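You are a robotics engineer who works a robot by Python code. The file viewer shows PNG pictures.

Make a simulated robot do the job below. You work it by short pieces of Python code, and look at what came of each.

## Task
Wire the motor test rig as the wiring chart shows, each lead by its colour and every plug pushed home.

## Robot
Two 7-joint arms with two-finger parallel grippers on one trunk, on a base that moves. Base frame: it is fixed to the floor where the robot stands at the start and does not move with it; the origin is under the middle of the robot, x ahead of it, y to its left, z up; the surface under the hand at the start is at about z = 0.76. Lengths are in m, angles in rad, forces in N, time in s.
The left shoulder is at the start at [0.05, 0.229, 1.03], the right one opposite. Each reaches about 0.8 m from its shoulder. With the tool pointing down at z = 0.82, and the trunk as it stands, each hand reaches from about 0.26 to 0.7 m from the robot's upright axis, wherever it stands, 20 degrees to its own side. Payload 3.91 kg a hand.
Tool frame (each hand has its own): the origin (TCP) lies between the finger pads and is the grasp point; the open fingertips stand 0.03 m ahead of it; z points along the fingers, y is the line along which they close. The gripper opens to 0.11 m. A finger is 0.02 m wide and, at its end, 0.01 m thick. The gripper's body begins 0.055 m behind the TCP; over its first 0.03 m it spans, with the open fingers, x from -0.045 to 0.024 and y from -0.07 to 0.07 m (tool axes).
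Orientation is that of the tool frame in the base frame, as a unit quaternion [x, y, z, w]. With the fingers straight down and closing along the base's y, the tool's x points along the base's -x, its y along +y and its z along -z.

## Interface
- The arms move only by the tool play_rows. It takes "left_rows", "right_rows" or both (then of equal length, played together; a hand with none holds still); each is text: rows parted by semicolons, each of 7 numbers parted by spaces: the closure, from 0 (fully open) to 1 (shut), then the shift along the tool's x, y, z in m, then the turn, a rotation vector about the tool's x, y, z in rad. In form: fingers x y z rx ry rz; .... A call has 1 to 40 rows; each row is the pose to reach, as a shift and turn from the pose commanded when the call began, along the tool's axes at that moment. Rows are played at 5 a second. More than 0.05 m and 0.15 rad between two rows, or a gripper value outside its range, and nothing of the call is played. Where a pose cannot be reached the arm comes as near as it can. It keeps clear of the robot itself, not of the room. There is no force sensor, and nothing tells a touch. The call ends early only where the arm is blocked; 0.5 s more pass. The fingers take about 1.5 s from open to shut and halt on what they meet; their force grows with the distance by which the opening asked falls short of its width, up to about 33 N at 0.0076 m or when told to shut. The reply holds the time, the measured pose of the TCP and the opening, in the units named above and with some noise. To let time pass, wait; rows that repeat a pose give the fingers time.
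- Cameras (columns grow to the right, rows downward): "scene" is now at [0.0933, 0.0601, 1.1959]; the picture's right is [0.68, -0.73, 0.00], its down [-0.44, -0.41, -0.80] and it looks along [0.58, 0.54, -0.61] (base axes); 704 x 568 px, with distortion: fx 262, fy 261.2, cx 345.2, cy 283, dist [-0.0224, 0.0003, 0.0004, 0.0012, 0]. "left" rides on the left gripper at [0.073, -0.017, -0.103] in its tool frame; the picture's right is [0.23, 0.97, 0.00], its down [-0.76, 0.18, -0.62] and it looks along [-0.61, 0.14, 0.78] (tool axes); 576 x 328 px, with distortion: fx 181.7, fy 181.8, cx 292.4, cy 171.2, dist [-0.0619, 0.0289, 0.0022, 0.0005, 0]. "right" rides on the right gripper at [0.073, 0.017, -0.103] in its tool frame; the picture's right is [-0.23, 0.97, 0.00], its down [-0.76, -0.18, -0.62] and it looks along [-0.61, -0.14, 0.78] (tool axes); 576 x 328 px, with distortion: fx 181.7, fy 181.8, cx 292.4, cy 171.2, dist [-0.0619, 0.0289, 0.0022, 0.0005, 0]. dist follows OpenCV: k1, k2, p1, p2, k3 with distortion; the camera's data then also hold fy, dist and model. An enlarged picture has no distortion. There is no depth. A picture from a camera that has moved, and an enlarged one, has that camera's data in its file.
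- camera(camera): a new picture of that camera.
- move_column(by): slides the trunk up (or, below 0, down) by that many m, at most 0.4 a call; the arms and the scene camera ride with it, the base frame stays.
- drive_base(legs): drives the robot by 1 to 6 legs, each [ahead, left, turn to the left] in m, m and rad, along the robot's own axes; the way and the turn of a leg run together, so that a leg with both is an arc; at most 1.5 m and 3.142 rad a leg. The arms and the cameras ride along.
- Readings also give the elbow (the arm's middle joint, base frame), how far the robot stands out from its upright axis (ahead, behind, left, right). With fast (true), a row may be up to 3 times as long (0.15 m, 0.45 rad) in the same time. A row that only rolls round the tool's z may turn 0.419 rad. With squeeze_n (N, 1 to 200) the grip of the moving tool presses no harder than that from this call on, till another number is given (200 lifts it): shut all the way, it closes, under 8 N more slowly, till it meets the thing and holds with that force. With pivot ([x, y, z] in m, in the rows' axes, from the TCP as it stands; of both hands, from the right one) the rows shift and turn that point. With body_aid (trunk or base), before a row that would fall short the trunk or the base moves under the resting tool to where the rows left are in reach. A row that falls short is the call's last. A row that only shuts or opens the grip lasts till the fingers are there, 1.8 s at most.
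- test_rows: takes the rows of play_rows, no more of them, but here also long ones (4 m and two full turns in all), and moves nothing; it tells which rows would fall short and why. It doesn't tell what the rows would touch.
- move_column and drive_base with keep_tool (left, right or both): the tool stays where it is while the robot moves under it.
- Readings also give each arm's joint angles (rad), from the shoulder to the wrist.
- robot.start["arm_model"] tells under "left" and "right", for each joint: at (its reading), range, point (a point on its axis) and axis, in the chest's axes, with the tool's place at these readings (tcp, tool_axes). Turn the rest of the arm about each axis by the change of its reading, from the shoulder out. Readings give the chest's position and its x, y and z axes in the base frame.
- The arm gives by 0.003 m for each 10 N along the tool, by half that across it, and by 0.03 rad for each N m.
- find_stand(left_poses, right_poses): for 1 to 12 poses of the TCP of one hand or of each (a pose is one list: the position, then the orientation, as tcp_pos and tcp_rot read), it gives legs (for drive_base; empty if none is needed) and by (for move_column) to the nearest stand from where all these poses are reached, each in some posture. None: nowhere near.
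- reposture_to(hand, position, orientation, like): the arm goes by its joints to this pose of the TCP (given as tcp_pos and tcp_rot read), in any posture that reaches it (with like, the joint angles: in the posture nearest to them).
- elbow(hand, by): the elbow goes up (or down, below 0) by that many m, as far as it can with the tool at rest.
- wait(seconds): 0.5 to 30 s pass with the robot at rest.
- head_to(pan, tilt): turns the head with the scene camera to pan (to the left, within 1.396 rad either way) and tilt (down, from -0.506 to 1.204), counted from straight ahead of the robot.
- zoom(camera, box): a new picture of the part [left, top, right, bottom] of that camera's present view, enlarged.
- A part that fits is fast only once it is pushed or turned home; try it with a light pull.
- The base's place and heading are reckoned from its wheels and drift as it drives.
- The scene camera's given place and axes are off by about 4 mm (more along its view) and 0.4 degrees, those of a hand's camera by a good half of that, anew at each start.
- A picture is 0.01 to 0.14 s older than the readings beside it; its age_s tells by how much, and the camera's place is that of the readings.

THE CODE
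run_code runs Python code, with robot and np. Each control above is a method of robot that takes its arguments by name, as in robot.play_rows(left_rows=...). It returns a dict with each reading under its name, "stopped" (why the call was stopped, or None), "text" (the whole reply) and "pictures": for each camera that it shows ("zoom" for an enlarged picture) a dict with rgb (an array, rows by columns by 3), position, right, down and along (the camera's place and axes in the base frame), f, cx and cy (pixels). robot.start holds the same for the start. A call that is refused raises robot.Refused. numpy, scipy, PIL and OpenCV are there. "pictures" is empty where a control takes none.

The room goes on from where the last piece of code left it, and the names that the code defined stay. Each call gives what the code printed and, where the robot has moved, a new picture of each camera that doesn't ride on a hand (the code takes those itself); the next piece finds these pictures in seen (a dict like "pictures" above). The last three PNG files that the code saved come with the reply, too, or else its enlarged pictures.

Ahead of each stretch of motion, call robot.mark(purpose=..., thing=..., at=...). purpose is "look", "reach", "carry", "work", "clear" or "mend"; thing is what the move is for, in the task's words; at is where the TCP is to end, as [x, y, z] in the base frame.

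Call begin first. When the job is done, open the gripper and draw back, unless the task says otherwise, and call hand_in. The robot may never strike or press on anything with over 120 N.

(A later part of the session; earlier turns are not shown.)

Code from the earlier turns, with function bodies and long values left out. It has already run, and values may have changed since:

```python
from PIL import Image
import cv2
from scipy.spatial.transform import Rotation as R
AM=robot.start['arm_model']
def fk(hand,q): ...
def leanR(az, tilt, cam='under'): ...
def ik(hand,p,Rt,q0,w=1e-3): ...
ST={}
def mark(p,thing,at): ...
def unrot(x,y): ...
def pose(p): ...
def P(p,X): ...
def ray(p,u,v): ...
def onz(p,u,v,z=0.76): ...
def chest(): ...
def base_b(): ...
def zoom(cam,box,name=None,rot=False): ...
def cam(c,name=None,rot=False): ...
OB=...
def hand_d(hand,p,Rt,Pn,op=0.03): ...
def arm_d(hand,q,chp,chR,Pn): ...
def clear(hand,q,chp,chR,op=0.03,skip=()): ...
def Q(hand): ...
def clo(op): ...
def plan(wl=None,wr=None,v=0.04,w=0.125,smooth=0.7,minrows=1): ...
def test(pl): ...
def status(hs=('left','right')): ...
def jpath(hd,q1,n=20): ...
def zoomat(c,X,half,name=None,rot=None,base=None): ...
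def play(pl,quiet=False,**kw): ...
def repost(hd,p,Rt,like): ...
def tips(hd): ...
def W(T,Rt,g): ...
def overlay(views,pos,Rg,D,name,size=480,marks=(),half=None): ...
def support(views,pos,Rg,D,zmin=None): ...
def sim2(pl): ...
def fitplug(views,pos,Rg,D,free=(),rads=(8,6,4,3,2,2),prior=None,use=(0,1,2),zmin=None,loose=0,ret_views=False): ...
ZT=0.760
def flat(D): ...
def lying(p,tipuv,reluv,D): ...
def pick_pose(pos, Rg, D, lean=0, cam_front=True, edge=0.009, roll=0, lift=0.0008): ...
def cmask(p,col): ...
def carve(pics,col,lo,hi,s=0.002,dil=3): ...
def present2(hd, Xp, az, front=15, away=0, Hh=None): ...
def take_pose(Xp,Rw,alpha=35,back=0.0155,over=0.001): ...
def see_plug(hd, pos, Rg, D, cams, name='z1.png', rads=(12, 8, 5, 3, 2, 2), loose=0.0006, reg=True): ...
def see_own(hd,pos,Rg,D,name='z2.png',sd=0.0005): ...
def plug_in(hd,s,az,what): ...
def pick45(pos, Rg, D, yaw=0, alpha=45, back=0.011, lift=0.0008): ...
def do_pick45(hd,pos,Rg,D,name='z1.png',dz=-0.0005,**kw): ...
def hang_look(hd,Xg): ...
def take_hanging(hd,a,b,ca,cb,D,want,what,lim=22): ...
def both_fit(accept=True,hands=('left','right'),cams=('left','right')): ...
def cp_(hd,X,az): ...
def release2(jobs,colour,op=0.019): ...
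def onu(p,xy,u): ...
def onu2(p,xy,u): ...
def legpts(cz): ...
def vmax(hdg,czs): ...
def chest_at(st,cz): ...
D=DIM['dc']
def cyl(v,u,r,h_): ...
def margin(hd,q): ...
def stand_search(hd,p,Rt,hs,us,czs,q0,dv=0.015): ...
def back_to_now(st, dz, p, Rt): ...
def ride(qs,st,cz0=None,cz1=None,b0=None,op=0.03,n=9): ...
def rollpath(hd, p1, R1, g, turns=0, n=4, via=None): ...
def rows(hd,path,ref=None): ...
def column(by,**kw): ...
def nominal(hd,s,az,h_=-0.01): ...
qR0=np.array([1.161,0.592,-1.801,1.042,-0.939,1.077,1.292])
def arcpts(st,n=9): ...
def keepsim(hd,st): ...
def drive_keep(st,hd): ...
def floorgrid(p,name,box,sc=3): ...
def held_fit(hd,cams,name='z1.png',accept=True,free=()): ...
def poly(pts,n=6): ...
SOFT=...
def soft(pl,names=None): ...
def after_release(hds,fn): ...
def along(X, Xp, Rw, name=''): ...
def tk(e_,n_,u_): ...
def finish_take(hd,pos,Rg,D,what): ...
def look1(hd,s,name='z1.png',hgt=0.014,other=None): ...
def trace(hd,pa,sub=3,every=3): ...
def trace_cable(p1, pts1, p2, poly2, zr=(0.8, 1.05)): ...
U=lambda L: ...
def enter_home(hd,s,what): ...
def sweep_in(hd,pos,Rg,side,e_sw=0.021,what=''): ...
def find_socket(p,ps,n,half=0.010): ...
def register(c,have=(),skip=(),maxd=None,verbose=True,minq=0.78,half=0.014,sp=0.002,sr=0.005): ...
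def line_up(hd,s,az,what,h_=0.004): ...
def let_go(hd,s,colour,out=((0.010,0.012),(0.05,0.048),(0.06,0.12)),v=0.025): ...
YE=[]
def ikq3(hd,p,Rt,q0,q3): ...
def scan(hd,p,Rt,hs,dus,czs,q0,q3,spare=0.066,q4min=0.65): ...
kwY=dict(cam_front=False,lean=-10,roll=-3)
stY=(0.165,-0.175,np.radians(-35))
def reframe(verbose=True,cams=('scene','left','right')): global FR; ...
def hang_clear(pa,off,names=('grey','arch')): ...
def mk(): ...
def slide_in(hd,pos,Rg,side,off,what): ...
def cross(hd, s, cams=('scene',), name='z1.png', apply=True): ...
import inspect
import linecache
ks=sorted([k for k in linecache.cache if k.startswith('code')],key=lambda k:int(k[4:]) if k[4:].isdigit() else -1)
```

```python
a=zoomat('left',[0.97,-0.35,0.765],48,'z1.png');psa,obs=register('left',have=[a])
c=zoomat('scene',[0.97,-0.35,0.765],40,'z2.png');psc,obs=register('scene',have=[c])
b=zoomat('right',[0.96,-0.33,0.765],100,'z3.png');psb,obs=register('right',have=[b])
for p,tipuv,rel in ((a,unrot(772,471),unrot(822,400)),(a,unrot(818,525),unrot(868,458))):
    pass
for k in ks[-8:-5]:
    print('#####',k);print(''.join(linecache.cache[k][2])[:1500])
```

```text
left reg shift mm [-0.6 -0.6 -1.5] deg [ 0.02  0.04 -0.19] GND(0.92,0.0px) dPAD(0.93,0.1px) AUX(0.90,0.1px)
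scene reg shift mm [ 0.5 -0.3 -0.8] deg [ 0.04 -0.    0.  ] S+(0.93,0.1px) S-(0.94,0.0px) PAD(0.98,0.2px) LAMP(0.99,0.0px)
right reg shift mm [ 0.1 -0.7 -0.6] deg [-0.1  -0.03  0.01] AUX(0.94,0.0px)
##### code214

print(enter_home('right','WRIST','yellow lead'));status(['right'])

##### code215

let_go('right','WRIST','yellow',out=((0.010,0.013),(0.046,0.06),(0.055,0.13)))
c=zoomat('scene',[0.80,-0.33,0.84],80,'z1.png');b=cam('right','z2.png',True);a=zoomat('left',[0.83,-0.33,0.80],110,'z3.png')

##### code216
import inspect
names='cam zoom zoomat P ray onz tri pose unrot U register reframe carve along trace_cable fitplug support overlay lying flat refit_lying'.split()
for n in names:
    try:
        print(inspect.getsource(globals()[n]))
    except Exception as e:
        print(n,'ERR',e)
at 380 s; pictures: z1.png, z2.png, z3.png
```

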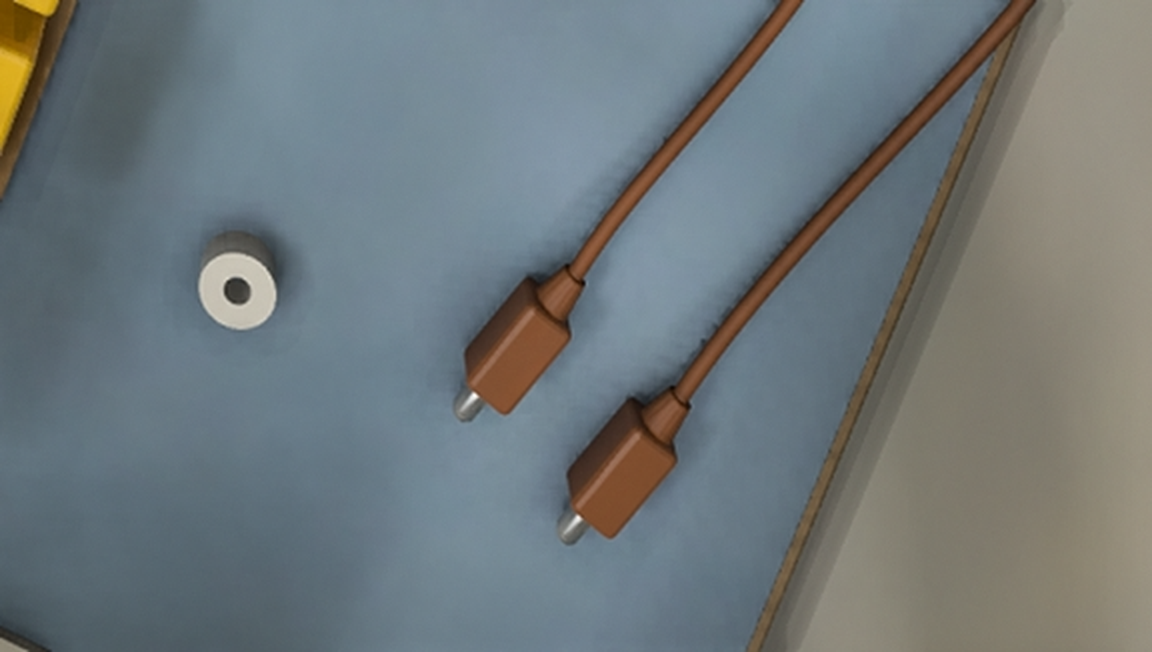

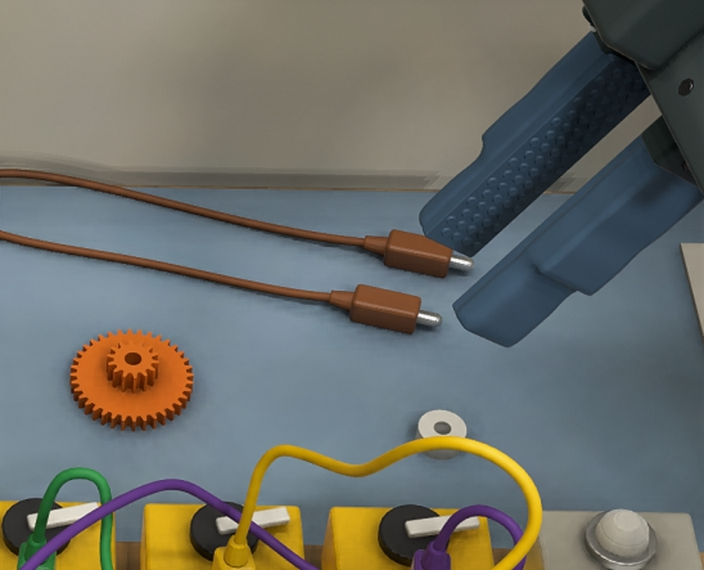

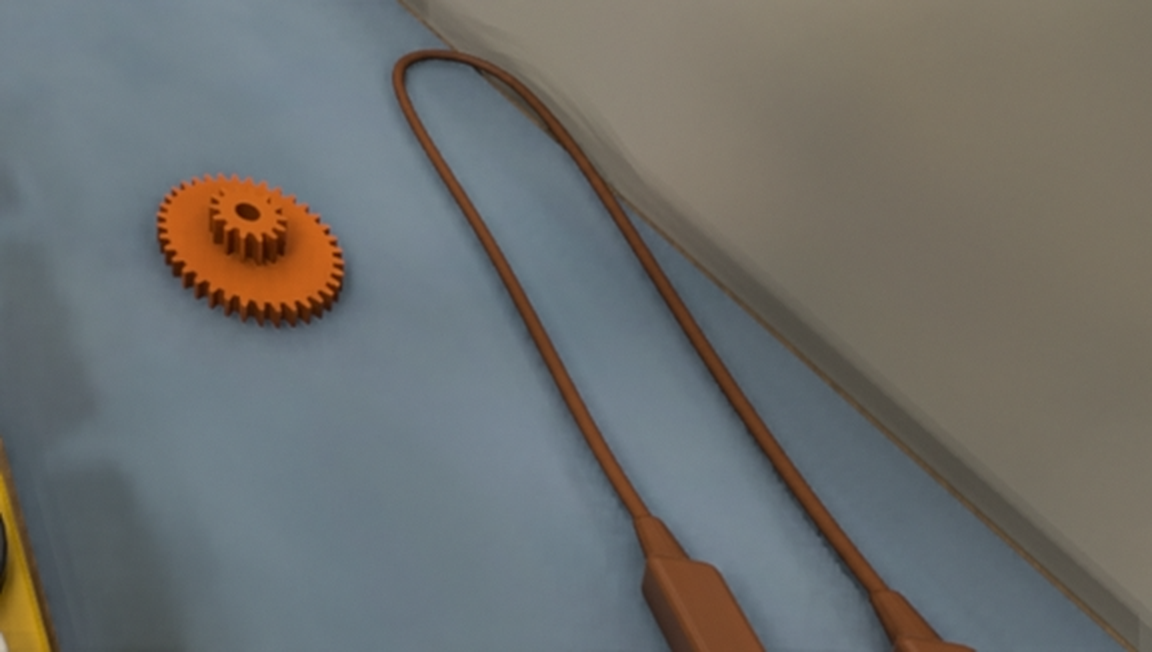

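```python
BR=[]
for i,(ta,ra,tc,rc) in enumerate((((462,417),(577,272),(440,320),(332,298)),((566,540),(682,396),(472,265),(365,244)))):
    p1,R1,L=lying(a,unrot(*ta),unrot(*ra),D);p2,R2,L2=lying(c,tc,rc,D);print(p1.round(4),p2.round(4),L,L2)
    o=fitplug([(a,pose(a),[]),(c,pose(c),[])],p1,R1,D,rads=(6,4,3,2,2),prior=flat(D),loose=0.001,free=('Lp','rp','wx','wy','Lb'))
    print(o[0].round(4),o[1][:,2].round(3),{k:round(v,4) for k,v in o[2].items()},support(o[3],*o[:3]));overlay(o[3],*o[:3],'z%d.png'%(i+1))
    BR.append((o[0],o[1]))
print(kwY,stY,YE[0][0])
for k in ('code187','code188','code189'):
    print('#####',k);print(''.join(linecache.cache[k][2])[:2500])
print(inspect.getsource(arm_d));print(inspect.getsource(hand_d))
```

```text
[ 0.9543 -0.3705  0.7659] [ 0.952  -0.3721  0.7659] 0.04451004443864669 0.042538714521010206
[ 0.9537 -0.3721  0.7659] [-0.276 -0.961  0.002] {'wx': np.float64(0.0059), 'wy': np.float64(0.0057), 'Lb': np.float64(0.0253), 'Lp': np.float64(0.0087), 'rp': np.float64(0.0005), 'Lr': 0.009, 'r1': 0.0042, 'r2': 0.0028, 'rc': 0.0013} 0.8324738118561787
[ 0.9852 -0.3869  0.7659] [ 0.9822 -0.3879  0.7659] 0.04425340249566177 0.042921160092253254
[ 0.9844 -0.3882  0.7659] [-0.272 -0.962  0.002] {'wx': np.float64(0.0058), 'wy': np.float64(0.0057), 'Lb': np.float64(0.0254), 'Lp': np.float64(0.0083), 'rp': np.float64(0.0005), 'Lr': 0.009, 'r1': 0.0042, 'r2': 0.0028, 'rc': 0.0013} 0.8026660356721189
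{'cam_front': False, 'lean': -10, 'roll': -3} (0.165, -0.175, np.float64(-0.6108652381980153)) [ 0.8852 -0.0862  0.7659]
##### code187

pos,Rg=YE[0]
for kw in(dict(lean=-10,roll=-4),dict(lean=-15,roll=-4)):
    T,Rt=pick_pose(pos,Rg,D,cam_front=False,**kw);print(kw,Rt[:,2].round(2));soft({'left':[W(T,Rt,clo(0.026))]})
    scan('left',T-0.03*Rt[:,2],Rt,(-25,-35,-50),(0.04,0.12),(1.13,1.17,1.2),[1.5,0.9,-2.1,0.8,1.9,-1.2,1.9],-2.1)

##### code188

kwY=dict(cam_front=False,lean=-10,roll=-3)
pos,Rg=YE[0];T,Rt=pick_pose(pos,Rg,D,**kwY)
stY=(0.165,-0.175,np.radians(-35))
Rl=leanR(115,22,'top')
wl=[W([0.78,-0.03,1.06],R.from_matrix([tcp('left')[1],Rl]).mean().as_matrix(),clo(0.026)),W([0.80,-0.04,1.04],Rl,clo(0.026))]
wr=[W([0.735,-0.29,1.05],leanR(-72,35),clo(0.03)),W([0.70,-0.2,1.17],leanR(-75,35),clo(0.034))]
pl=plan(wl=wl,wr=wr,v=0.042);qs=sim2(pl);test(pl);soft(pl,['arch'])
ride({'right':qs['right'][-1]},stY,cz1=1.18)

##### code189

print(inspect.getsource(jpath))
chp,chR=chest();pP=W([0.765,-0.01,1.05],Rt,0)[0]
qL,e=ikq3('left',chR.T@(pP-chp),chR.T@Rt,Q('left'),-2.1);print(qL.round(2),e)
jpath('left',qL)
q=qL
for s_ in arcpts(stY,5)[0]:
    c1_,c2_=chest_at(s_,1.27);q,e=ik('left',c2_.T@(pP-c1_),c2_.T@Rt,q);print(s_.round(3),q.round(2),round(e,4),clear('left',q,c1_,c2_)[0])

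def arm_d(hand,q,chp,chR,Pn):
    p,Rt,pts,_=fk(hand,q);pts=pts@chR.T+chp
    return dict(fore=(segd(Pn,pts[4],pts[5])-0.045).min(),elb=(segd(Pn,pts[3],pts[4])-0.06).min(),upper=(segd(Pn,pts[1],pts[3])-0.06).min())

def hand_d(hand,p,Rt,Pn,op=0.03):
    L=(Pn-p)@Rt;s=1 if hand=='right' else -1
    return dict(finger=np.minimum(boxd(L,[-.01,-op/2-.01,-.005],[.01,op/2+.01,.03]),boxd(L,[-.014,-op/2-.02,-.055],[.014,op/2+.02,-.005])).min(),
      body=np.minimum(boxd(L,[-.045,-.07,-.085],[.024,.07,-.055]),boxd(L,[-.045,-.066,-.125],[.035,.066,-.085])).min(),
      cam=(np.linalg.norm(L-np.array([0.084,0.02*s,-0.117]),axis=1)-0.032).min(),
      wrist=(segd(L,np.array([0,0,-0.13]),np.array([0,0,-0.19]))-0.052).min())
at 380 s; pictures: z1.png, z2.png
```

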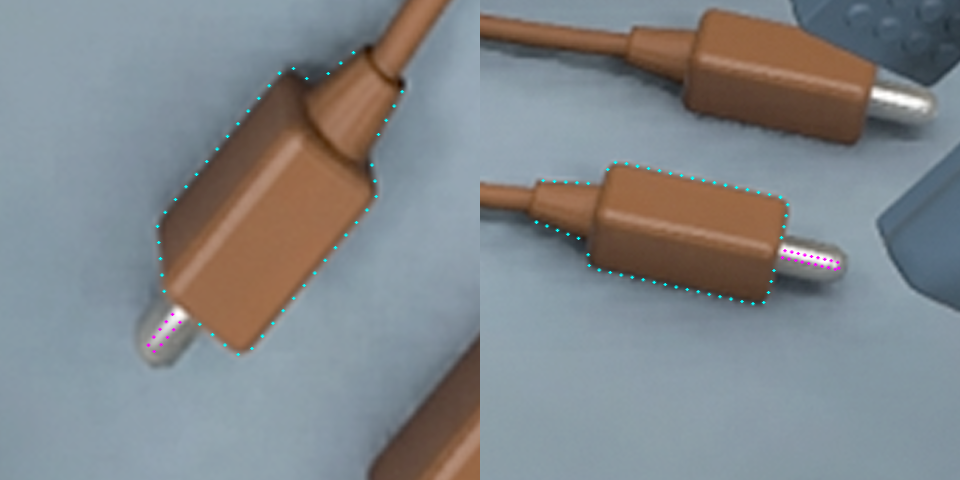

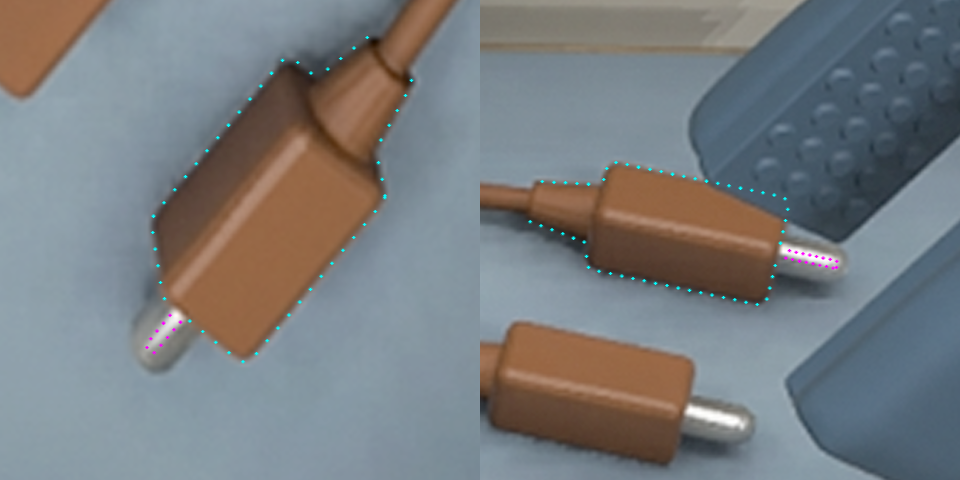

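```python
w_=OB['wchart'];print(w_.min(0),w_.max(0),len(w_));print(w_[w_[:,1]>-0.5][::3].round(3))
for dg in (0,-20,-35,-50,-65,-80,-90,-100): print(dg,[round(vmax(np.radians(dg),[cz]),3) for cz in (1.27,1.2,1.1,1.05,1.0,0.95)])
print(fk('left',Q('left'))[2].round(3)); print(AM['left']['range'])
pos,Rg=BR[0]
for cf in (True,False):
  for lean in (10,0,-10,-20,-30):
    for roll in (4,8,12):
        T,Rt=pick_pose(pos,Rg,D,cam_front=cf,lean=lean,roll=roll);p_=T-0.03*Rt[:,2]
        dd=sorted((round(float(v),3),n,k) for n in('wall','wchart','knobs','devices') for k,v in hand_d('left',p_,Rt,OB[n],0.026).items())[:3]
        print(cf,lean,roll,Rt[:,2].round(2),'wrist',(p_-0.19*Rt[:,2]).round(3),dd)
```

```text
[ 0.83  -0.91   0.765] [ 0.98  -0.51   1.025] 750
[]
0 [np.float64(0.307), np.float64(0.25), np.float64(0.248), np.float64(0.289), np.float64(0.33), np.float64(0.33)]
-20 [np.float64(0.263), np.float64(0.21), np.float64(0.207), np.float64(0.239), np.float64(0.266), np.float64(0.285)]
-35 [np.float64(0.232), np.float64(0.195), np.float64(0.192), np.float64(0.203), np.float64(0.226), np.float64(0.243)]
-50 [np.float64(0.205), np.float64(0.186), np.float64(0.173), np.float64(0.182), np.float64(0.2), np.float64(0.212)]
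-65 [np.float64(0.191), np.float64(0.179), np.float64(0.171), np.float64(0.176), np.float64(0.188), np.float64(0.195)]
-80 [np.float64(0.193), np.float64(0.188), np.float64(0.185), np.float64(0.187), np.float64(0.192), np.float64(0.193)]
-90 [np.float64(0.203), np.float64(0.201), np.float64(0.201), np.float64(0.2), np.float64(0.2), np.float64(0.2)]
-100 [np.float64(0.217), np.float64(0.199), np.float64(0.193), np.float64(0.193), np.float64(0.194), np.float64(0.199)]
[[ 0.05   0.165  0.   ]
 [ 0.05   0.229  0.   ]
 [ 0.118  0.292  0.005]
 [ 0.289  0.426  0.016]
 [ 0.376  0.382  0.007]
 [ 0.534  0.254 -0.016]
 [ 0.539  0.219 -0.057]]
[[-1.15192, 2.96706], [-0.40143, 2.56563], [-2.56563, 2.56563], [0.03491, 2.51327], [-2.86234, 2.86234], [-2.00713, 2.00713], [-3.00197, 3.00197]]
True 10 4 [ 0.02 -0.19 -0.98] wrist [ 0.949 -0.333  0.979] [(0.0, 'wall', 'body'), (0.028, 'wall', 'wrist'), (0.042, 'wall', 'finger')]
True 10 8 [ 0.08 -0.2  -0.98] wrist [ 0.935 -0.329  0.977] [(0.006, 'wall', 'body'), (0.038, 'wall', 'wrist'), (0.045, 'wall', 'finger')]
True 10 12 [ 0.15 -0.22 -0.96] wrist [ 0.921 -0.325  0.975] [(0.012, 'wall', 'body'), (0.047, 'knobs', 'body'), (0.047, 'wall', 'finger')]
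True 0 4 [ 0.07 -0.02 -1.  ] wrist [ 0.939 -0.369  0.98 ] [(0.006, 'wall', 'body'), (0.026, 'wchart', 'cam'), (0.036, 'wall', 'wrist')]
True 0 8 [ 0.13 -0.04 -0.99] wrist [ 0.925 -0.365  0.979] [(0.011, 'wall', 'body'), (0.026, 'wchart', 'cam'), (0.046, 'wall', 'wrist')]
True 0 12 [ 0.2  -0.06 -0.98] wrist [ 0.91  -0.361  0.976] [(0.017, 'wall', 'body'), (0.028, 'wchart', 'cam'), (0.043, 'knobs', 'body')]
True -10 4 [ 0.11  0.15 -0.98] wrist [ 0.929 -0.405  0.979] [(0.008, 'wchart', 'cam'), (0.009, 'wall', 'body'), (0.043, 'wall', 'wrist')]
True -10 8 [ 0.18  0.13 -0.98] wrist [ 0.914 -0.401  0.977] [(0.006, 'wchart', 'cam'), (0.015, 'wall', 'body'), (0.045, 'knobs', 'body')]
True -10 12 [ 0.24  0.11 -0.96] wrist [ 0.9   -0.397  0.975] [(0.005, 'wchart', 'cam'), (0.02, 'wall', 'body'), (0.039, 'knobs', 'body')]
True -20 4 [ 0.16  0.31 -0.94] wrist [ 0.919 -0.441  0.97 ] [(0.001, 'wchart', 'cam'), (0.013, 'wall', 'body'), (0.021, 'wchart', 'wrist')]
True -20 8 [ 0.22  0.29 -0.93] wrist [ 0.905 -0.438  0.969] [(-0.004, 'wchart', 'cam'), (0.019, 'wall', 'body'), (0.029, 'wchart', 'wrist')]
True -20 12 [ 0.28  0.27 -0.92] wrist [ 0.892 -0.434  0.966] [(-0.009, 'wchart', 'cam'), (0.027, 'wall', 'body'), (0.034, 'knobs', 'body')]
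True -30 4 [ 0.2   0.46 -0.86] wrist [ 0.91  -0.477  0.956] [(-0.009, 'wchart', 'wrist'), (0.008, 'wchart', 'cam'), (0.018, 'wall', 'body')]
True -30 8 [ 0.25  0.45 -0.86] wrist [ 0.897 -0.473  0.954] [(-0.001, 'wchart', 'wrist'), (0.003, 'wchart', 'cam'), (0.025, 'wall', 'body')]
True -30 12 [ 0.31  0.43 -0.85] wrist [ 0.885 -0.469  0.952] [(-0.002, 'wchart', 'cam'), (0.007, 'wchart', 'wrist'), (0.029, 'knobs', 'body')]
False 10 4 [ 0.02 -0.19 -0.98] wrist [ 0.949 -0.333  0.979] [(0.006, 'wall', 'body'), (0.028, 'wall', 'wrist'), (0.042, 'wall', 'finger')]
False 10 8 [ 0.08 -0.2  -0.98] wrist [ 0.935 -0.329  0.977] [(0.012, 'wall', 'body'), (0.038, 'wall', 'wrist'), (0.045, 'wall', 'finger')]
False 10 12 [ 0.15 -0.22 -0.96] wrist [ 0.921 -0.325  0.975] [(0.018, 'wall', 'body'), (0.043, 'knobs', 'body'), (0.047, 'wall', 'finger')]
False 0 4 [ 0.07 -0.02 -1.  ] wrist [ 0.939 -0.369  0.98 ] [(0.011, 'wall', 'body'), (0.036, 'wall', 'wrist'), (0.044, 'wall', 'finger')]
False 0 8 [ 0.13 -0.04 -0.99] wrist [ 0.925 -0.365  0.979] [(0.016, 'wall', 'body'), (0.044, 'knobs', 'body'), (0.046, 'wall', 'wrist')]
False 0 12 [ 0.2  -0.06 -0.98] wrist [ 0.91  -0.361  0.976] [(0.022, 'wall', 'body'), (0.037, 'knobs', 'body'), (0.043, 'devices', 'body')]
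False -10 4 [ 0.11  0.15 -0.98] wrist [ 0.929 -0.405  0.979] [(0.014, 'wall', 'body'), (0.043, 'wall', 'wrist'), (0.044, 'knobs', 'body')]
False -10 8 [ 0.18  0.13 -0.98] wrist [ 0.914 -0.401  0.977] [(0.02, 'wall', 'body'), (0.038, 'knobs', 'body'), (0.043, 'devices', 'body')]
False -10 12 [ 0.24  0.11 -0.96] wrist [ 0.9   -0.397  0.975] [(0.026, 'wall', 'body'), (0.033, 'knobs', 'body'), (0.037, 'devices', 'body')]
False -20 4 [ 0.16  0.31 -0.94] wrist [ 0.919 -0.441  0.97 ] [(0.019, 'wall', 'body'), (0.021, 'wchart', 'wrist'), (0.038, 'knobs', 'body')]
False -20 8 [ 0.22  0.29 -0.93] wrist [ 0.905 -0.438  0.969] [(0.025, 'wall', 'body'), (0.029, 'wchart', 'wrist'), (0.034, 'knobs', 'body')]
False -20 12 [ 0.28  0.27 -0.92] wrist [ 0.892 -0.434  0.966] [(0.028, 'knobs', 'body'), (0.03, 'devices', 'body'), (0.031, 'wall', 'body')]
False -30 4 [ 0.2   0.46 -0.86] wrist [ 0.91  -0.477  0.956] [(-0.009, 'wchart', 'wrist'), (0.023, 'wall', 'body'), (0.03, 'wchart', 'body')]
False -30 8 [ 0.25  0.45 -0.86] wrist [ 0.897 -0.473  0.954] [(-0.001, 'wchart', 'wrist'), (0.028, 'knobs', 'body'), (0.03, 'devices', 'body')]
False -30 12 [ 0.31  0.43 -0.85] wrist [ 0.885 -0.469  0.952] [(0.007, 'wchart', 'wrist'), (0.023, 'knobs', 'body'), (0.026, 'devices', 'body')]
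at 380 s; pictures: none, as the robot has not moved
```

```python
def best_stands(hd,p,Rt,hs,dus,czs,q3s,q0,spare=0.066,q4min=0.6,top=8,skipn=()):
    sg=1 if hd=='left' else -1;out=[]
    for dg in hs:
        hg=np.radians(dg);v_=vmax(hg,[1.27])-spare;o_=R.from_euler('z',hg).apply([0.053,sg*0.229,0])
        for du in dus:
            for cz in czs:
                st=(v_,p[1]+du-o_[1],hg);chp,chR=chest_at(st,cz)
                if np.linalg.norm(p-0.19*Rt[:,2]-(chp+chR@[0.05,sg*0.229,0]))>0.625: continue
                for q3 in q3s:
                    q,e=ikq3(hd,chR.T@(p-chp),chR.T@Rt,np.array(q0),q3)
                    if e<5e-4 and q[3]>q4min:
                        cl=[c_ for c_ in clear(hd,q,chp,chR,0.026,skip=skipn) if c_[2] in('fore','elb','upper')][:2]
                        so=min((round(float(v),3),n) for n,Pn in SOFT.items() for v in arm_d(hd,q,chp,chR,Pn).values())
                        out.append((cl[0][0],dg,np.round(st[:2],3),du,cz,q.round(2),cl,so,round(vmax(hg,np.linspace(cz,1.27,6))-v_,3)))
    out.sort(key=lambda x:-x[0])
    for o_ in out[:top]: print(o_[1:])
    return out
import time;t0=time.time()
for kw in (dict(cam_front=False,lean=-10,roll=8),dict(cam_front=False,lean=-15,roll=12)):
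    T,Rt=pick_pose(pos,Rg,D,**kw);print(kw)
    o=best_stands('left',T-0.03*Rt[:,2],Rt,(-50,-65,-80,-90),(-0.2,-0.15,-0.1,0,0.08),(1.08,1.12,1.16,1.2),(-1.7,-2.1,-2.45),[1.5,0.9,-2.1,0.8,1.9,-1.2,1.9])
    print(time.time()-t0)
```

```text
{'cam_front': False, 'lean': -10, 'roll': 8}
(-90, array([ 0.137, -0.324]), 0, 1.16, array([ 0.29,  1.63, -1.7 ,  0.79,  2.7 , -0.71, -1.54]), [(0.069, 'wchart', 'fore'), (0.071, 'wall', 'fore')], (0.202, 'arch'), np.float64(0.064))
(-90, array([ 0.137, -0.324]), 0, 1.16, array([ 0.77,  1.65, -2.1 ,  0.79,  2.57, -0.72, -1.49]), [(0.069, 'wchart', 'fore'), (0.071, 'wall', 'fore')], (0.195, 'arch'), np.float64(0.064))
(-90, array([ 0.137, -0.324]), 0, 1.16, array([ 1.28,  1.69, -2.45,  0.79,  2.36, -0.76, -1.42]), [(0.069, 'chart', 'upper'), (0.069, 'wchart', 'fore')], (0.182, 'arch'), np.float64(0.064))
(-90, array([ 0.137, -0.324]), 0, 1.2, array([ 0.21,  1.49, -1.7 ,  0.63,  2.81, -0.71, -1.6 ]), [(0.069, 'wchart', 'fore'), (0.071, 'wall', 'fore')], (0.207, 'arch'), np.float64(0.064))
(-80, array([ 0.127, -0.464]), -0.1, 1.16, array([ 0.26,  1.6 , -1.7 ,  0.7 ,  2.8 , -0.72, -1.79]), [(0.065, 'chart', 'upper'), (0.069, 'wchart', 'fore')], (0.225, 'arch'), np.float64(0.059))
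(-80, array([ 0.127, -0.464]), -0.1, 1.16, array([ 0.69,  1.6 , -2.1 ,  0.7 ,  2.76, -0.72, -1.77]), [(0.064, 'chart', 'upper'), (0.069, 'wchart', 'fore')], (0.223, 'arch'), np.float64(0.059))
(-80, array([ 0.127, -0.464]), -0.1, 1.16, array([ 1.09,  1.61, -2.45,  0.7 ,  2.69, -0.73, -1.75]), [(0.064, 'chart', 'upper'), (0.069, 'wchart', 'fore')], (0.219, 'arch'), np.float64(0.059))
(-90, array([ 0.137, -0.324]), 0, 1.12, array([ 0.39,  1.75, -1.7 ,  0.89,  2.56, -0.74, -1.47]), [(0.061, 'chart', 'upper'), (0.069, 'wchart', 'fore')], (0.19, 'arch'), np.float64(0.064))
33.863691568374634
{'cam_front': False, 'lean': -15, 'roll': 12}
(-50, array([ 0.139, -0.485]), 0, 1.2, array([ 1.33,  0.94, -2.45,  0.6 ,  2.12, -0.75, -1.3 ]), [(0.06, 'wchart', 'fore'), (0.061, 'chart', 'upper')], (0.184, 'arch'), np.float64(0.047))
(-65, array([ 0.125, -0.527]), -0.1, 1.2, array([ 0.73,  1.39, -1.7 ,  0.66,  2.  , -0.71, -1.44]), [(0.06, 'chart', 'elb'), (0.06, 'wchart', 'fore')], (0.201, 'arch'), np.float64(0.054))
(-65, array([ 0.125, -0.527]), -0.1, 1.2, array([ 0.98,  1.37, -2.1 ,  0.66,  2.18, -0.66, -1.48]), [(0.06, 'wchart', 'fore'), (0.067, 'chart', 'elb')], (0.212, 'arch'), np.float64(0.054))
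(-65, array([ 0.125, -0.527]), -0.1, 1.2, array([ 1.17,  1.34, -2.45,  0.66,  2.39, -0.62, -1.54]), [(0.06, 'wchart', 'fore'), (0.073, 'chart', 'elb')], (0.223, 'arch'), np.float64(0.054))
(-65, array([ 0.125, -0.427]), 0, 1.2, array([ 1.14,  1.25, -2.1 ,  0.68,  1.91, -0.77, -1.21]), [(0.06, 'wchart', 'fore'), (0.065, 'chart', 'upper')], (0.174, 'arch'), np.float64(0.054))
(-65, array([ 0.125, -0.427]), 0, 1.2, array([ 1.3 ,  1.21, -2.45,  0.68,  2.15, -0.7 , -1.26]), [(0.06, 'wchart', 'fore'), (0.074, 'chart', 'upper')], (0.189, 'arch'), np.float64(0.054))
(-80, array([ 0.127, -0.516]), -0.15, 1.16, array([ 0.62,  1.65, -2.16,  0.8 ,  2.83, -0.54, -1.8 ]), [(0.06, 'wchart', 'fore'), (0.082, 'chart', 'upper')], (0.233, 'grey'), np.float64(0.059))
(-80, array([ 0.127, -0.516]), -0.15, 1.16, array([ 1.02,  1.68, -2.45,  0.8 ,  2.65, -0.56, -1.72]), [(0.06, 'wchart', 'fore'), (0.077, 'chart', 'upper')], (0.233, 'grey'), np.float64(0.059))
65.96926045417786
at 380 s; pictures: none, as the robot has not moved
```

```python
l=cam('left');im=cv2.resize(l['rgb'],None,fx=2,fy=2,interpolation=cv2.INTER_CUBIC)[::-1,::-1].copy()
for v_ in (-0.2,0,0.2,0.4):
    for u_ in (-0.4,-0.6,-0.8,-1.0,-1.2,-1.5):
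        q=P(l,np.array([v_,u_,0.0]));x,y=int(2*(575.5-q[0])),int(2*(327.5-q[1]))
        if 0<x<1152 and 0<y<656: cv2.circle(im,(x,y),3,(255,255,0),-1);cv2.putText(im,'%.1f,%.1f'%(v_,u_),(x+4,y),0,0.4,(255,255,0),1)
Image.fromarray(im).save('z1.png')
far=[onz(b,*unrot(*x),z=ZT+0.0013) for x in((880,595),(750,420),(620,215),(560,135),(500,75),(440,53),(400,70),(430,150),(520,300),(640,515))];print(np.round(far,3))
kwB=dict(cam_front=False,lean=-15,roll=8)
T,Rt=pick_pose(pos,Rg,D,**kwB)
print(sorted((round(float(v),3),n,k) for n in('wall','wchart','knobs','devices') for k,v in hand_d('left',T-0.03*Rt[:,2],Rt,OB[n],0.026).items())[:3])
o=best_stands('left',T-0.03*Rt[:,2],Rt,(-55,-65,-75),(-0.06,0,0.06),(1.16,1.18,1.2),(-2.1,),[1.5,0.9,-2.1,0.8,1.9,-1.2,1.9],top=20)
```

```text
[[ 0.996 -0.352  0.761]
 [ 1.004 -0.319  0.761]
 [ 1.023 -0.264  0.761]
 [ 1.031 -0.234  0.761]
 [ 1.033 -0.206  0.761]
 [ 1.023 -0.193  0.761]
 [ 1.005 -0.199  0.761]
 [ 0.991 -0.234  0.761]
 [ 0.979 -0.285  0.761]
 [ 0.966 -0.335  0.761]]
[(0.024, 'wall', 'body'), (0.036, 'knobs', 'body'), (0.04, 'devices', 'body')]
(-65, array([ 0.125, -0.488]), -0.06, 1.18, array([ 1.12,  1.34, -2.1 ,  0.64,  2.04, -0.84, -1.42]), [(0.052, 'wchart', 'fore'), (0.053, 'chart', 'upper')], (0.194, 'arch'), np.float64(0.051))
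(-75, array([ 0.125, -0.447]), -0.06, 1.16, array([ 1.09,  1.55, -2.1 ,  0.77,  2.07, -0.81, -1.37]), [(0.052, 'wchart', 'fore'), (0.058, 'chart', 'upper')], (0.193, 'arch'), np.float64(0.056))
(-75, array([ 0.125, -0.447]), -0.06, 1.18, array([ 0.96,  1.48, -2.1 ,  0.69,  2.22, -0.77, -1.43]), [(0.052, 'wchart', 'fore'), (0.066, 'chart', 'upper')], (0.206, 'arch'), np.float64(0.057))
(-75, array([ 0.125, -0.387]), 0, 1.16, array([ 1.19,  1.47, -2.1 ,  0.75,  1.94, -0.89, -1.24]), [(0.052, 'chart', 'upper'), (0.052, 'wchart', 'fore')], (0.169, 'arch'), np.float64(0.056))
(-75, array([ 0.125, -0.387]), 0, 1.18, array([ 1.08,  1.4 , -2.1 ,  0.68,  2.07, -0.84, -1.29]), [(0.052, 'wchart', 'fore'), (0.061, 'chart', 'upper')], (0.182, 'arch'), np.float64(0.057))
(-65, array([ 0.125, -0.428]), 0, 1.18, array([ 1.19,  1.24, -2.1 ,  0.62,  1.95, -0.89, -1.3 ]), [(0.05, 'chart', 'upper'), (0.052, 'wchart', 'fore')], (0.174, 'arch'), np.float64(0.051))
(-65, array([ 0.125, -0.488]), -0.06, 1.16, array([ 1.23,  1.4 , -2.1 ,  0.72,  1.92, -0.88, -1.37]), [(0.046, 'chart', 'upper'), (0.052, 'chart', 'elb')], (0.182, 'arch'), np.float64(0.05))
(-65, array([ 0.125, -0.428]), 0, 1.16, array([ 1.28,  1.3 , -2.1 ,  0.71,  1.86, -0.93, -1.26]), [(0.043, 'chart', 'upper'), (0.05, 'chart', 'elb')], (0.163, 'arch'), np.float64(0.05))
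(-75, array([ 0.125, -0.327]), 0.06, 1.16, array([ 1.23,  1.34, -2.1 ,  0.67,  1.92, -0.95, -1.18]), [(0.043, 'chart', 'upper'), (0.052, 'wchart', 'fore')], (0.151, 'arch'), np.float64(0.056))
(-55, array([ 0.133, -0.527]), -0.06, 1.16, array([ 1.29,  1.22, -2.1 ,  0.67,  1.86, -0.92, -1.39]), [(0.037, 'chart', 'upper'), (0.041, 'chart', 'elb')], (0.178, 'arch'), np.float64(0.044))
(-55, array([ 0.133, -0.467]), 0, 1.16, array([ 1.32,  1.12, -2.1 ,  0.65,  1.82, -0.96, -1.29]), [(0.035, 'chart', 'upper'), (0.04, 'chart', 'elb')], (0.16, 'arch'), np.float64(0.044))
(-65, array([ 0.125, -0.368]), 0.06, 1.16, array([ 1.29,  1.17, -2.1 ,  0.62,  1.86, -0.99, -1.21]), [(0.035, 'chart', 'upper'), (0.044, 'chart', 'elb')], (0.147, 'arch'), np.float64(0.05))
at 380 s; pictures: z1.png
```

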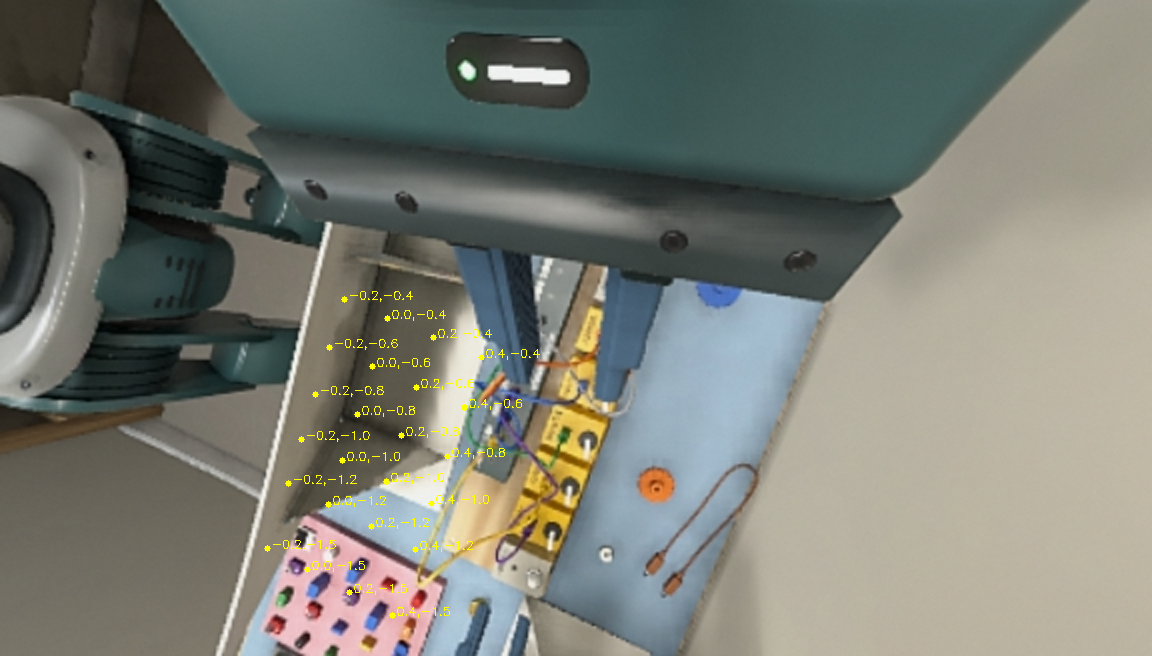

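```python
for x in((135,420),(200,445),(260,473),(140,440),(255,495)):
    print(onz(l,*unrot(*x),z=0.0).round(3),onz(l,*unrot(*x),z=0.08).round(3))
s=cam('scene')
for x in((680,213),(700,192)):
    o_,d_=ray(s,*x);print((o_+d_*(1.035-o_[0])/d_[0]).round(3))
zoom('scene',[564,120,704,233],'z1.png');zoom('scene',[504,400,704,561],'z2.png')
chp,chR=chest();print('right tips in chest frame',(chR.T@(tips('right')-chp)).round(3),ST.keys())
```

```text
[-0.979 -1.249  0.   ] [-0.865 -1.172  0.08 ]
[-0.644 -1.225  0.   ] [-0.551 -1.15   0.08 ]
[-0.335 -1.216  0.   ] [-0.262 -1.141  0.08 ]
[-0.926 -1.322  0.   ] [-0.815 -1.24   0.08 ]
[-0.327 -1.314  0.   ] [-0.254 -1.233  0.08 ]
[ 1.035 -1.222  0.97 ]
[ 1.035 -1.214  1.042]
right tips in chest frame [ 0.562 -0.138 -0.326] dict_keys(['stopped', 'taken', 'robot x, y, heading', 'clock', 'left_tcp_pos', 'left_tcp_rot', 'left_opening', 'left_joint angles', 'left_elbow', 'right_tcp_pos', 'right_tcp_rot', 'right_opening', 'right_joint angles', 'right_elbow', 'trunk travel left (down, up)', 'stands out', 'chest position', 'chest axes', 'head pan, tilt', "left joints allow a turn about the tool's z of", "right joints allow a turn about the tool's z of", 'stopped in leg 1'])
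at 380 s; pictures: z1.png, z2.png
```

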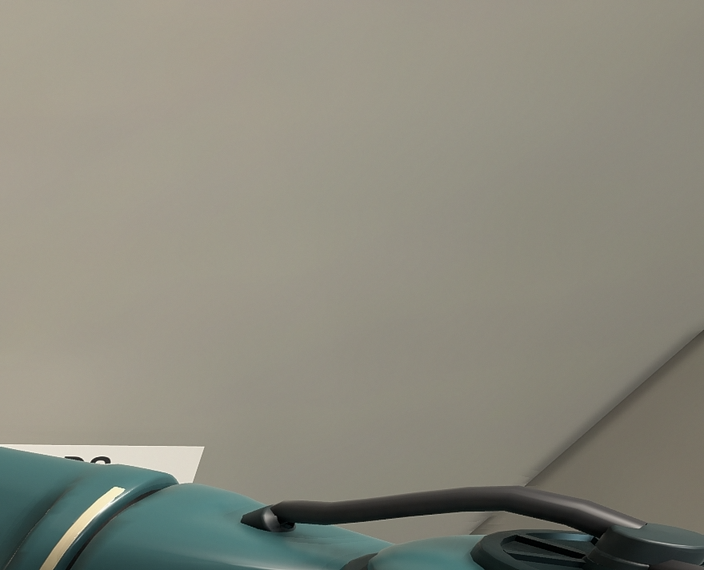

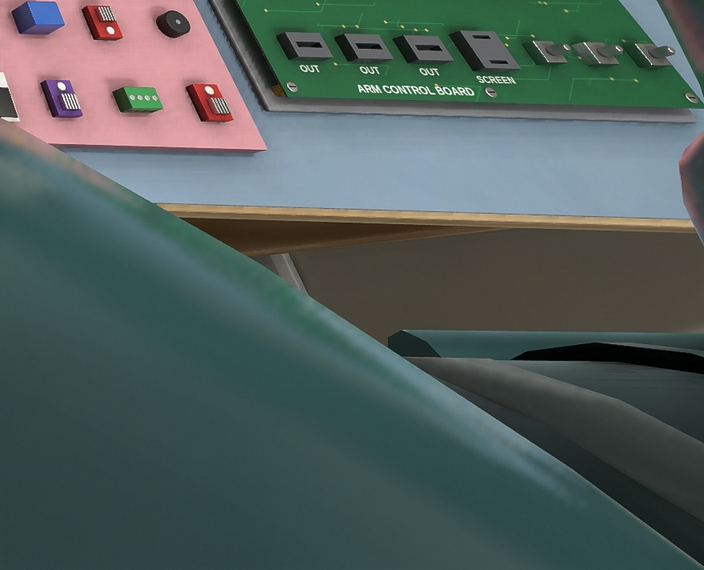

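```python
OB['side']=np.array([[v_,-1.215,z_] for v_ in np.arange(-0.6,1.0,0.03) for z_ in np.arange(0.8,1.6,0.03)])
for st in((0.237,-0.25,0),(0.237,-0.3,0),(0.237,-0.36,0),(0.21,-0.34,10),(0.237,-0.42,0)):
    st=(st[0],st[1],np.radians(st[2]));chp,chR=chest_at(st,1.27);print(np.round(st,3),'spare',round(vmax(st[2],[1.27])-st[0],3))
    for s,az in(('AUX',-70),('AUX',-85),('AUX',-100),('LAMP',-90),('LAMP',-110),('LAMP',-130)):
        p_,R_=nominal('right',s,az);q,e=ikq3('right',chR.T@(p_-chp),chR.T@R_,qR0,-1.72);print('  ',s,az,q.round(2),round(e,4),[c_ for c_ in clear('right',q,chp,chR,0.012) if c_[1] in('chart','wchart')][:2])
```

```text
[ 0.237 -0.25   0.   ] spare 0.07
   AUX -70 [ 1.11  0.41 -1.72  1.08 -1.11  0.94  1.6 ] 0.0 [(0.046, 'chart', 'fore'), (0.069, 'chart', 'elb')]
   AUX -85 [ 1.09  0.5  -1.72  1.26 -1.25  0.74  1.95] 0.0 [(0.035, 'chart', 'fore'), (0.062, 'chart', 'wrist')]
   AUX -100 [ 1.06  0.57 -1.72  1.41 -1.53  0.58  2.41] 0.0 [(0.014, 'chart', 'fore'), (0.031, 'chart', 'wrist')]
   LAMP -90 [ 1.12  0.53 -1.72  0.84 -0.9   0.94  1.51] 0.0 [(0.036, 'wchart', 'body'), (0.074, 'wchart', 'finger')]
   LAMP -110 [ 1.1   0.66 -1.72  1.14 -1.09  0.63  2.01] 0.0 [(0.052, 'wchart', 'body'), (0.078, 'wchart', 'finger')]
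   LAMP -130 [ 1.08  0.73 -1.72  1.34 -1.65  0.44  2.83] 0.0 [(0.075, 'wchart', 'body'), (0.082, 'chart', 'wrist')]
[ 0.237 -0.3    0.   ] spare 0.07
   AUX -70 [ 1.1   0.29 -1.72  1.02 -1.14  0.92  1.67] 0.0 [(0.051, 'chart', 'fore'), (0.076, 'chart', 'elb')]
   AUX -85 [ 1.09  0.38 -1.72  1.21 -1.31  0.73  2.05] 0.0 [(0.039, 'chart', 'fore'), (0.062, 'chart', 'wrist')]
   AUX -100 [ 1.06  0.44 -1.72  1.37 -1.62  0.58  2.55] 0.0 [(0.019, 'chart', 'fore'), (0.031, 'chart', 'wrist')]
   LAMP -90 [ 1.12  0.46 -1.72  0.87 -0.96  0.88  1.63] 0.0 [(0.036, 'wchart', 'body'), (0.074, 'wchart', 'finger')]
   LAMP -110 [ 1.1   0.58 -1.72  1.16 -1.22  0.59  2.18] 0.0 [(0.052, 'wchart', 'body'), (0.078, 'wchart', 'finger')]
   LAMP -130 [ 1.42  0.48 -2.34  1.33 -1.33  0.12  2.97] 0.0038 [(0.072, 'wchart', 'body'), (0.084, 'wchart', 'finger')]
[ 0.237 -0.36   0.   ] spare 0.07
   AUX -70 [ 1.1   0.12 -1.72  0.89 -1.15  0.92  1.72] 0.0 [(0.055, 'chart', 'fore'), (0.079, 'chart', 'body')]
   AUX -85 [ 1.08  0.22 -1.72  1.11 -1.35  0.72  2.13] 0.0 [(0.043, 'chart', 'fore'), (0.062, 'chart', 'wrist')]
   AUX -100 [ 1.06  0.28 -1.72  1.27 -1.7   0.59  2.66] 0.0 [(0.022, 'chart', 'fore'), (0.031, 'chart', 'wrist')]
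   LAMP -90 [ 1.12  0.34 -1.72  0.86 -1.02  0.84  1.74] 0.0 [(0.036, 'wchart', 'body'), (0.074, 'wchart', 'finger')]
   LAMP -110 [ 1.1   0.46 -1.72  1.14 -1.36  0.57  2.36] 0.0 [(0.052, 'wchart', 'body'), (0.078, 'wchart', 'finger')]
   LAMP -130 [ 1.5   0.25 -2.54  1.29 -1.06  0.01  2.97] 0.007 [(0.069, 'wchart', 'body'), (0.083, 'wchart', 'finger')]
[ 0.21  -0.34   0.175] spare 0.074
   AUX -70 [ 1.11  0.4  -1.72  1.05 -1.11  0.86  1.73] 0.0 [(0.059, 'chart', 'fore'), (0.079, 'chart', 'body')]
   AUX -85 [ 1.09  0.48 -1.72  1.23 -1.3   0.66  2.13] 0.0 [(0.045, 'chart', 'fore'), (0.062, 'chart', 'wrist')]
   AUX -100 [ 1.06  0.54 -1.72  1.38 -1.67  0.53  2.69] 0.0 [(0.023, 'chart', 'fore'), (0.031, 'chart', 'wrist')]
   LAMP -90 [ 1.11  0.6  -1.72  0.97 -0.94  0.8   1.7 ] 0.0 [(0.036, 'wchart', 'body'), (0.074, 'wchart', 'finger')]
   LAMP -110 [ 1.09  0.71 -1.72  1.22 -1.26  0.52  2.3 ] 0.0 [(0.052, 'wchart', 'body'), (0.078, 'wchart', 'finger')]
   LAMP -130 [ 1.07  0.75 -1.72  1.4   1.15 -0.43  0.15] 0.0 [(0.075, 'wchart', 'body'), (0.082, 'chart', 'wrist')]
[ 0.237 -0.42   0.   ] spare 0.07
   AUX -70 [ 1.08 -0.08 -1.72  0.67 -1.14  0.93  1.71] 0.0 [(0.053, 'chart', 'fore'), (0.078, 'chart', 'elb')]
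   AUX -85 [ 1.07  0.04 -1.72  0.95 -1.36  0.73  2.16] 0.0 [(0.044, 'chart', 'fore'), (0.062, 'chart', 'wrist')]
   AUX -100 [ 1.05  0.11 -1.72  1.13 -1.72  0.61  2.71] 0.0 [(0.023, 'chart', 'fore'), (0.031, 'chart', 'wrist')]
   LAMP -90 [ 1.12  0.21 -1.72  0.79 -1.06  0.81  1.83] 0.0 [(0.036, 'wchart', 'body'), (0.074, 'wchart', 'finger')]
   LAMP -110 [ 1.1   0.32 -1.72  1.08 -1.47  0.56  2.51] 0.0 [(0.052, 'wchart', 'body'), (0.078, 'wchart', 'finger')]
   LAMP -130 [ 1.48  0.09 -2.54  1.19 -0.96  0.03  2.97] 0.0122 [(0.065, 'wchart', 'body'), (0.081, 'wchart', 'finger')]
at 380 s; pictures: none, as the robot has not moved
```

```python
stB=(0.125,-0.42,np.radians(-75));stR=(0.236,-0.33,0.0)
pos,Rg=BR[0];T,Rt=pick_pose(pos,Rg,D,**kwB)
wr=[W([0.775,-0.37,1.04],leanR(-80,35),clo(0.03)),W([0.68,-0.42,1.17],leanR(-80,35),clo(0.034))]
pl=plan(wr=wr,v=0.045);qs=sim2(pl);test(pl)
ride({'right':qs['right'][-1]},stB,cz1=1.18)
chp,chR=chest()
for tp in([0.80,-0.16,1.07],[0.80,-0.22,1.07]):
    pP=W(tp,Rt,0)[0]
    qL,e=ikq3('left',chR.T@(pP-chp),chR.T@Rt,np.r_[Q('left')[:6],-0.8],-2.1);print(qL.round(2),e)
    jpath('left',qL);q=qL
    for s_ in arcpts(stB,6)[0]:
        c1_,c2_=chest_at(s_,1.273);q,e=ik('left',c2_.T@(pP-c1_),c2_.T@Rt,q);print(s_.round(3),q.round(2),round(e,4),clear('left',q,c1_,c2_)[0],round(vmax(s_[2],[1.27])-s_[0],3))
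```

```text
right 8 rows; ikerr 0.0000 q end [ 1.71  1.09 -1.51  1.69 -0.94  1.46  2.05] elbow [ 0.453 -0.704  1.297] [((0.118, 4), ('chart', 'finger')), ((0.119, 1), ('chart', 'body')), ((0.122, 0), ('wchart', 'body')), ((0.126, 0), ('wchart', 'cam'))]
hands apart (0.259, 0, 'right', 'body') grip distance [0.3  0.29 0.3  0.3  0.32 0.34 0.36 0.37] max 0.366
test: every row is in reach
right ride [((0.147, 0), ('chart', 'finger')), ((0.194, 7), ('side', 'wrist')), ((0.196, 7), ('side', 'body'))]
legs spare 0.014
[ 1.9   0.04 -2.1   1.19  1.79 -1.32 -0.8 ] 5.964308464579898e-08
joint path (0.129, 'chart', 'finger')
[ 0.232 -0.214  0.022] [ 1.91  0.04 -2.1   1.2   1.79 -1.32 -0.79] 0.0 (0.149, 'chart', 'body') 0.072
[ 0.235 -0.263 -0.244] [ 2.07  0.56 -2.27  1.66  1.7  -1.28 -0.63] 0.0 (0.149, 'chart', 'body') 0.041
[ 0.224 -0.312 -0.51 ] [ 2.31  1.15 -2.44  1.93  1.5  -1.43 -0.64] 0.0 (0.149, 'chart', 'body') 0.021
[ 0.201 -0.357 -0.777] [ 2.22  1.88 -2.05  2.02  1.17 -1.83 -0.94] 0.0 (0.138, 'chart', 'elb') 0.012
[ 0.167 -0.393 -1.043] [ 2.06  2.31 -1.67  1.92  1.04 -1.87 -1.3 ] 0.0 (0.112, 'chart', 'elb') 0.027
[ 0.125 -0.42  -1.309] [ 2.16  2.54 -1.38  1.64  0.79 -1.92 -1.72] 0.0 (0.087, 'chart', 'elb') 0.066
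[ 1.87 -0.14 -2.1   0.99  1.85 -1.36 -0.81] 1.0177788406275744e-07
joint path (0.13, 'chart', 'finger')
[ 0.232 -0.214  0.022] [ 1.87 -0.14 -2.1   1.01  1.85 -1.36 -0.8 ] 0.0 (0.147, 'chart', 'body') 0.072
[ 0.235 -0.263 -0.244] [ 2.05  0.38 -2.25  1.54  1.79 -1.27 -0.59] 0.0 (0.147, 'chart', 'body') 0.041
[ 0.224 -0.312 -0.51 ] [ 2.28  0.9  -2.48  1.87  1.63 -1.31 -0.53] 0.0 (0.147, 'chart', 'body') 0.021
[ 0.201 -0.357 -0.777] [ 2.31  1.69 -2.23  2.02  1.25 -1.78 -0.74] 0.0 (0.147, 'chart', 'body') 0.012
[ 0.167 -0.393 -1.043] [ 2.13  2.2  -1.78  1.98  1.05 -1.92 -1.12] 0.0 (0.103, 'chart', 'elb') 0.027
[ 0.125 -0.42  -1.309] [ 1.98  2.5  -1.5   1.75  0.99 -1.84 -1.43] 0.0 (0.118, 'chart', 'elb') 0.066
at 380 s; pictures: scene
```

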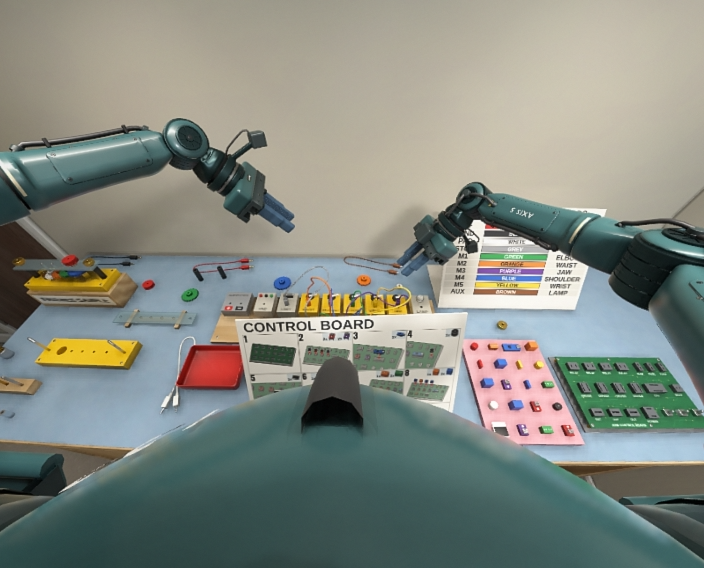

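```python
def pose_at(stA,stB_,p,Rt):
    # pose at stand stA that, riding along to stB_, ends at (p,Rt)
    Rz=R.from_euler('z',stA[2]-stB_[2]).as_matrix()
    return Rz@(np.asarray(p)-[stB_[0],stB_[1],0])+[stA[0],stA[1],0],Rz@Rt
stM=(0.115,-0.33,np.radians(-50))
pE=W([0.90,-0.375,1.07],Rt,0)[0];pP,RP=pose_at(stM,stB,pE,Rt);print((pP+0.03*RP[:,2]).round(3))
qL,e=ikq3('left',chR.T@(pP-chp),chR.T@RP,np.r_[Q('left')[:6],-0.8],-2.1);print(qL.round(2),e)
jpath('left',qL);q=qL
for s_ in arcpts(stM,6)[0]:
    c1_,c2_=chest_at(s_,1.273);q,e=ik('left',c2_.T@(pP-c1_),c2_.T@RP,q);print(s_.round(3),q.round(2),round(e,4),clear('left',q,c1_,c2_)[0],round(vmax(s_[2],[1.27])-s_[0],3))
ride({'left':q,'right':qs['right'][-1]},stB,b0=stM)
```

```text
[0.798 0.038 1.07 ]
[ 1.9   0.49 -2.1   1.35  1.67 -1.41 -0.63] 4.076545629301107e-08
joint path (0.13, 'chart', 'finger')
[ 0.232 -0.214  0.022] [ 1.9   0.49 -2.1   1.36  1.67 -1.41 -0.62] 0.0 (0.163, 'wall', 'body') 0.072
[ 0.218 -0.245 -0.157] [ 1.99  0.82 -2.19  1.51  1.61 -1.43 -0.62] 0.0 (0.163, 'wall', 'body') 0.069
[ 0.198 -0.273 -0.336] [ 2.1   1.16 -2.25  1.58  1.5  -1.49 -0.68] 0.0 (0.163, 'wall', 'body') 0.066
[ 0.174 -0.297 -0.515] [ 2.19  1.5  -2.21  1.59  1.32 -1.63 -0.82] 0.0 (0.163, 'wall', 'body') 0.071
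[ 0.146 -0.316 -0.694] [ 2.19  1.8  -2.02  1.52  1.13 -1.76 -1.01] 0.0 (0.163, 'wall', 'body') 0.076
[ 0.115 -0.33  -0.873] [ 2.13  1.99 -1.79  1.38  0.99 -1.79 -1.21] 0.0 (0.146, 'chart', 'elb') 0.09
left ride [((0.076, 8), ('wall', 'body')), ((0.1, 8), ('wall', 'finger')), ((0.11, 8), ('wall', 'wrist'))]
right ride [((0.201, 8), ('side', 'body')), ((0.206, 8), ('side', 'wrist')), ((0.213, 8), ('side', 'fore'))]
legs spare 0.065
at 380 s; pictures: none, as the robot has not moved
```

```python
mark('clear','right hand, away from the rig',wr[-1][0]);play(pl)
mark('reach','brown lead',pP);repost('left',pP,RP,qL);print(Q('left').round(2))
mark('reach','brown lead',pE)
r=drive_keep(stM,'left');status();print(base_b())
ride({'left':Q('left'),'right':Q('right')},stB)
```

```text
right end err mm [-0.6  1.  -0.3] cam [-0.3  0.1  2. ] deg [ 0.11 -0.12 -0.22]
[ 1.89  0.49 -2.09  1.34  1.67 -1.43 -0.64]
scene no sockets
reframe [ 6.2 -6.7] mm -0.56 deg from ['V+', 'GND', 'dPAD', 'S+', 'S-', 'PAD'] worst 0.2 mm base [ 0.1166 -0.3339 -0.8648]
stopped None
left tips [0.8007 0.0392 1.0698] open 0.0259 q [ 2.32  2.   -1.86  1.36  0.88 -1.86 -1.27] elbow [0.497 0.022 1.191] [(0.127, 'chart', 'elb'), (0.134, 'chart', 'upper')]
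right tips [ 0.2416 -0.8114  1.1701] open 0.0332 q [ 1.76  1.08 -1.57  1.69 -0.92  1.44  2.04] elbow [-0.122 -0.815  1.3  ] [(0.257, 'side', 'wrist'), (0.264, 'side', 'fore')]
t 393.6 chest [ 0.1167 -0.3336  1.2709]
[ 0.1166 -0.3339 -0.8648]
left ride [((0.073, 8), ('wall', 'body')), ((0.098, 8), ('wall', 'finger')), ((0.106, 5), ('chart', 'elb'))]
right ride [((0.2, 8), ('side', 'body')), ((0.205, 7), ('side', 'wrist')), ((0.212, 7), ('side', 'fore'))]
legs spare 0.064
at 394 s; pictures: scene, 2077_zoom.png, 2078_zoom.png, 2079_zoom.png
```

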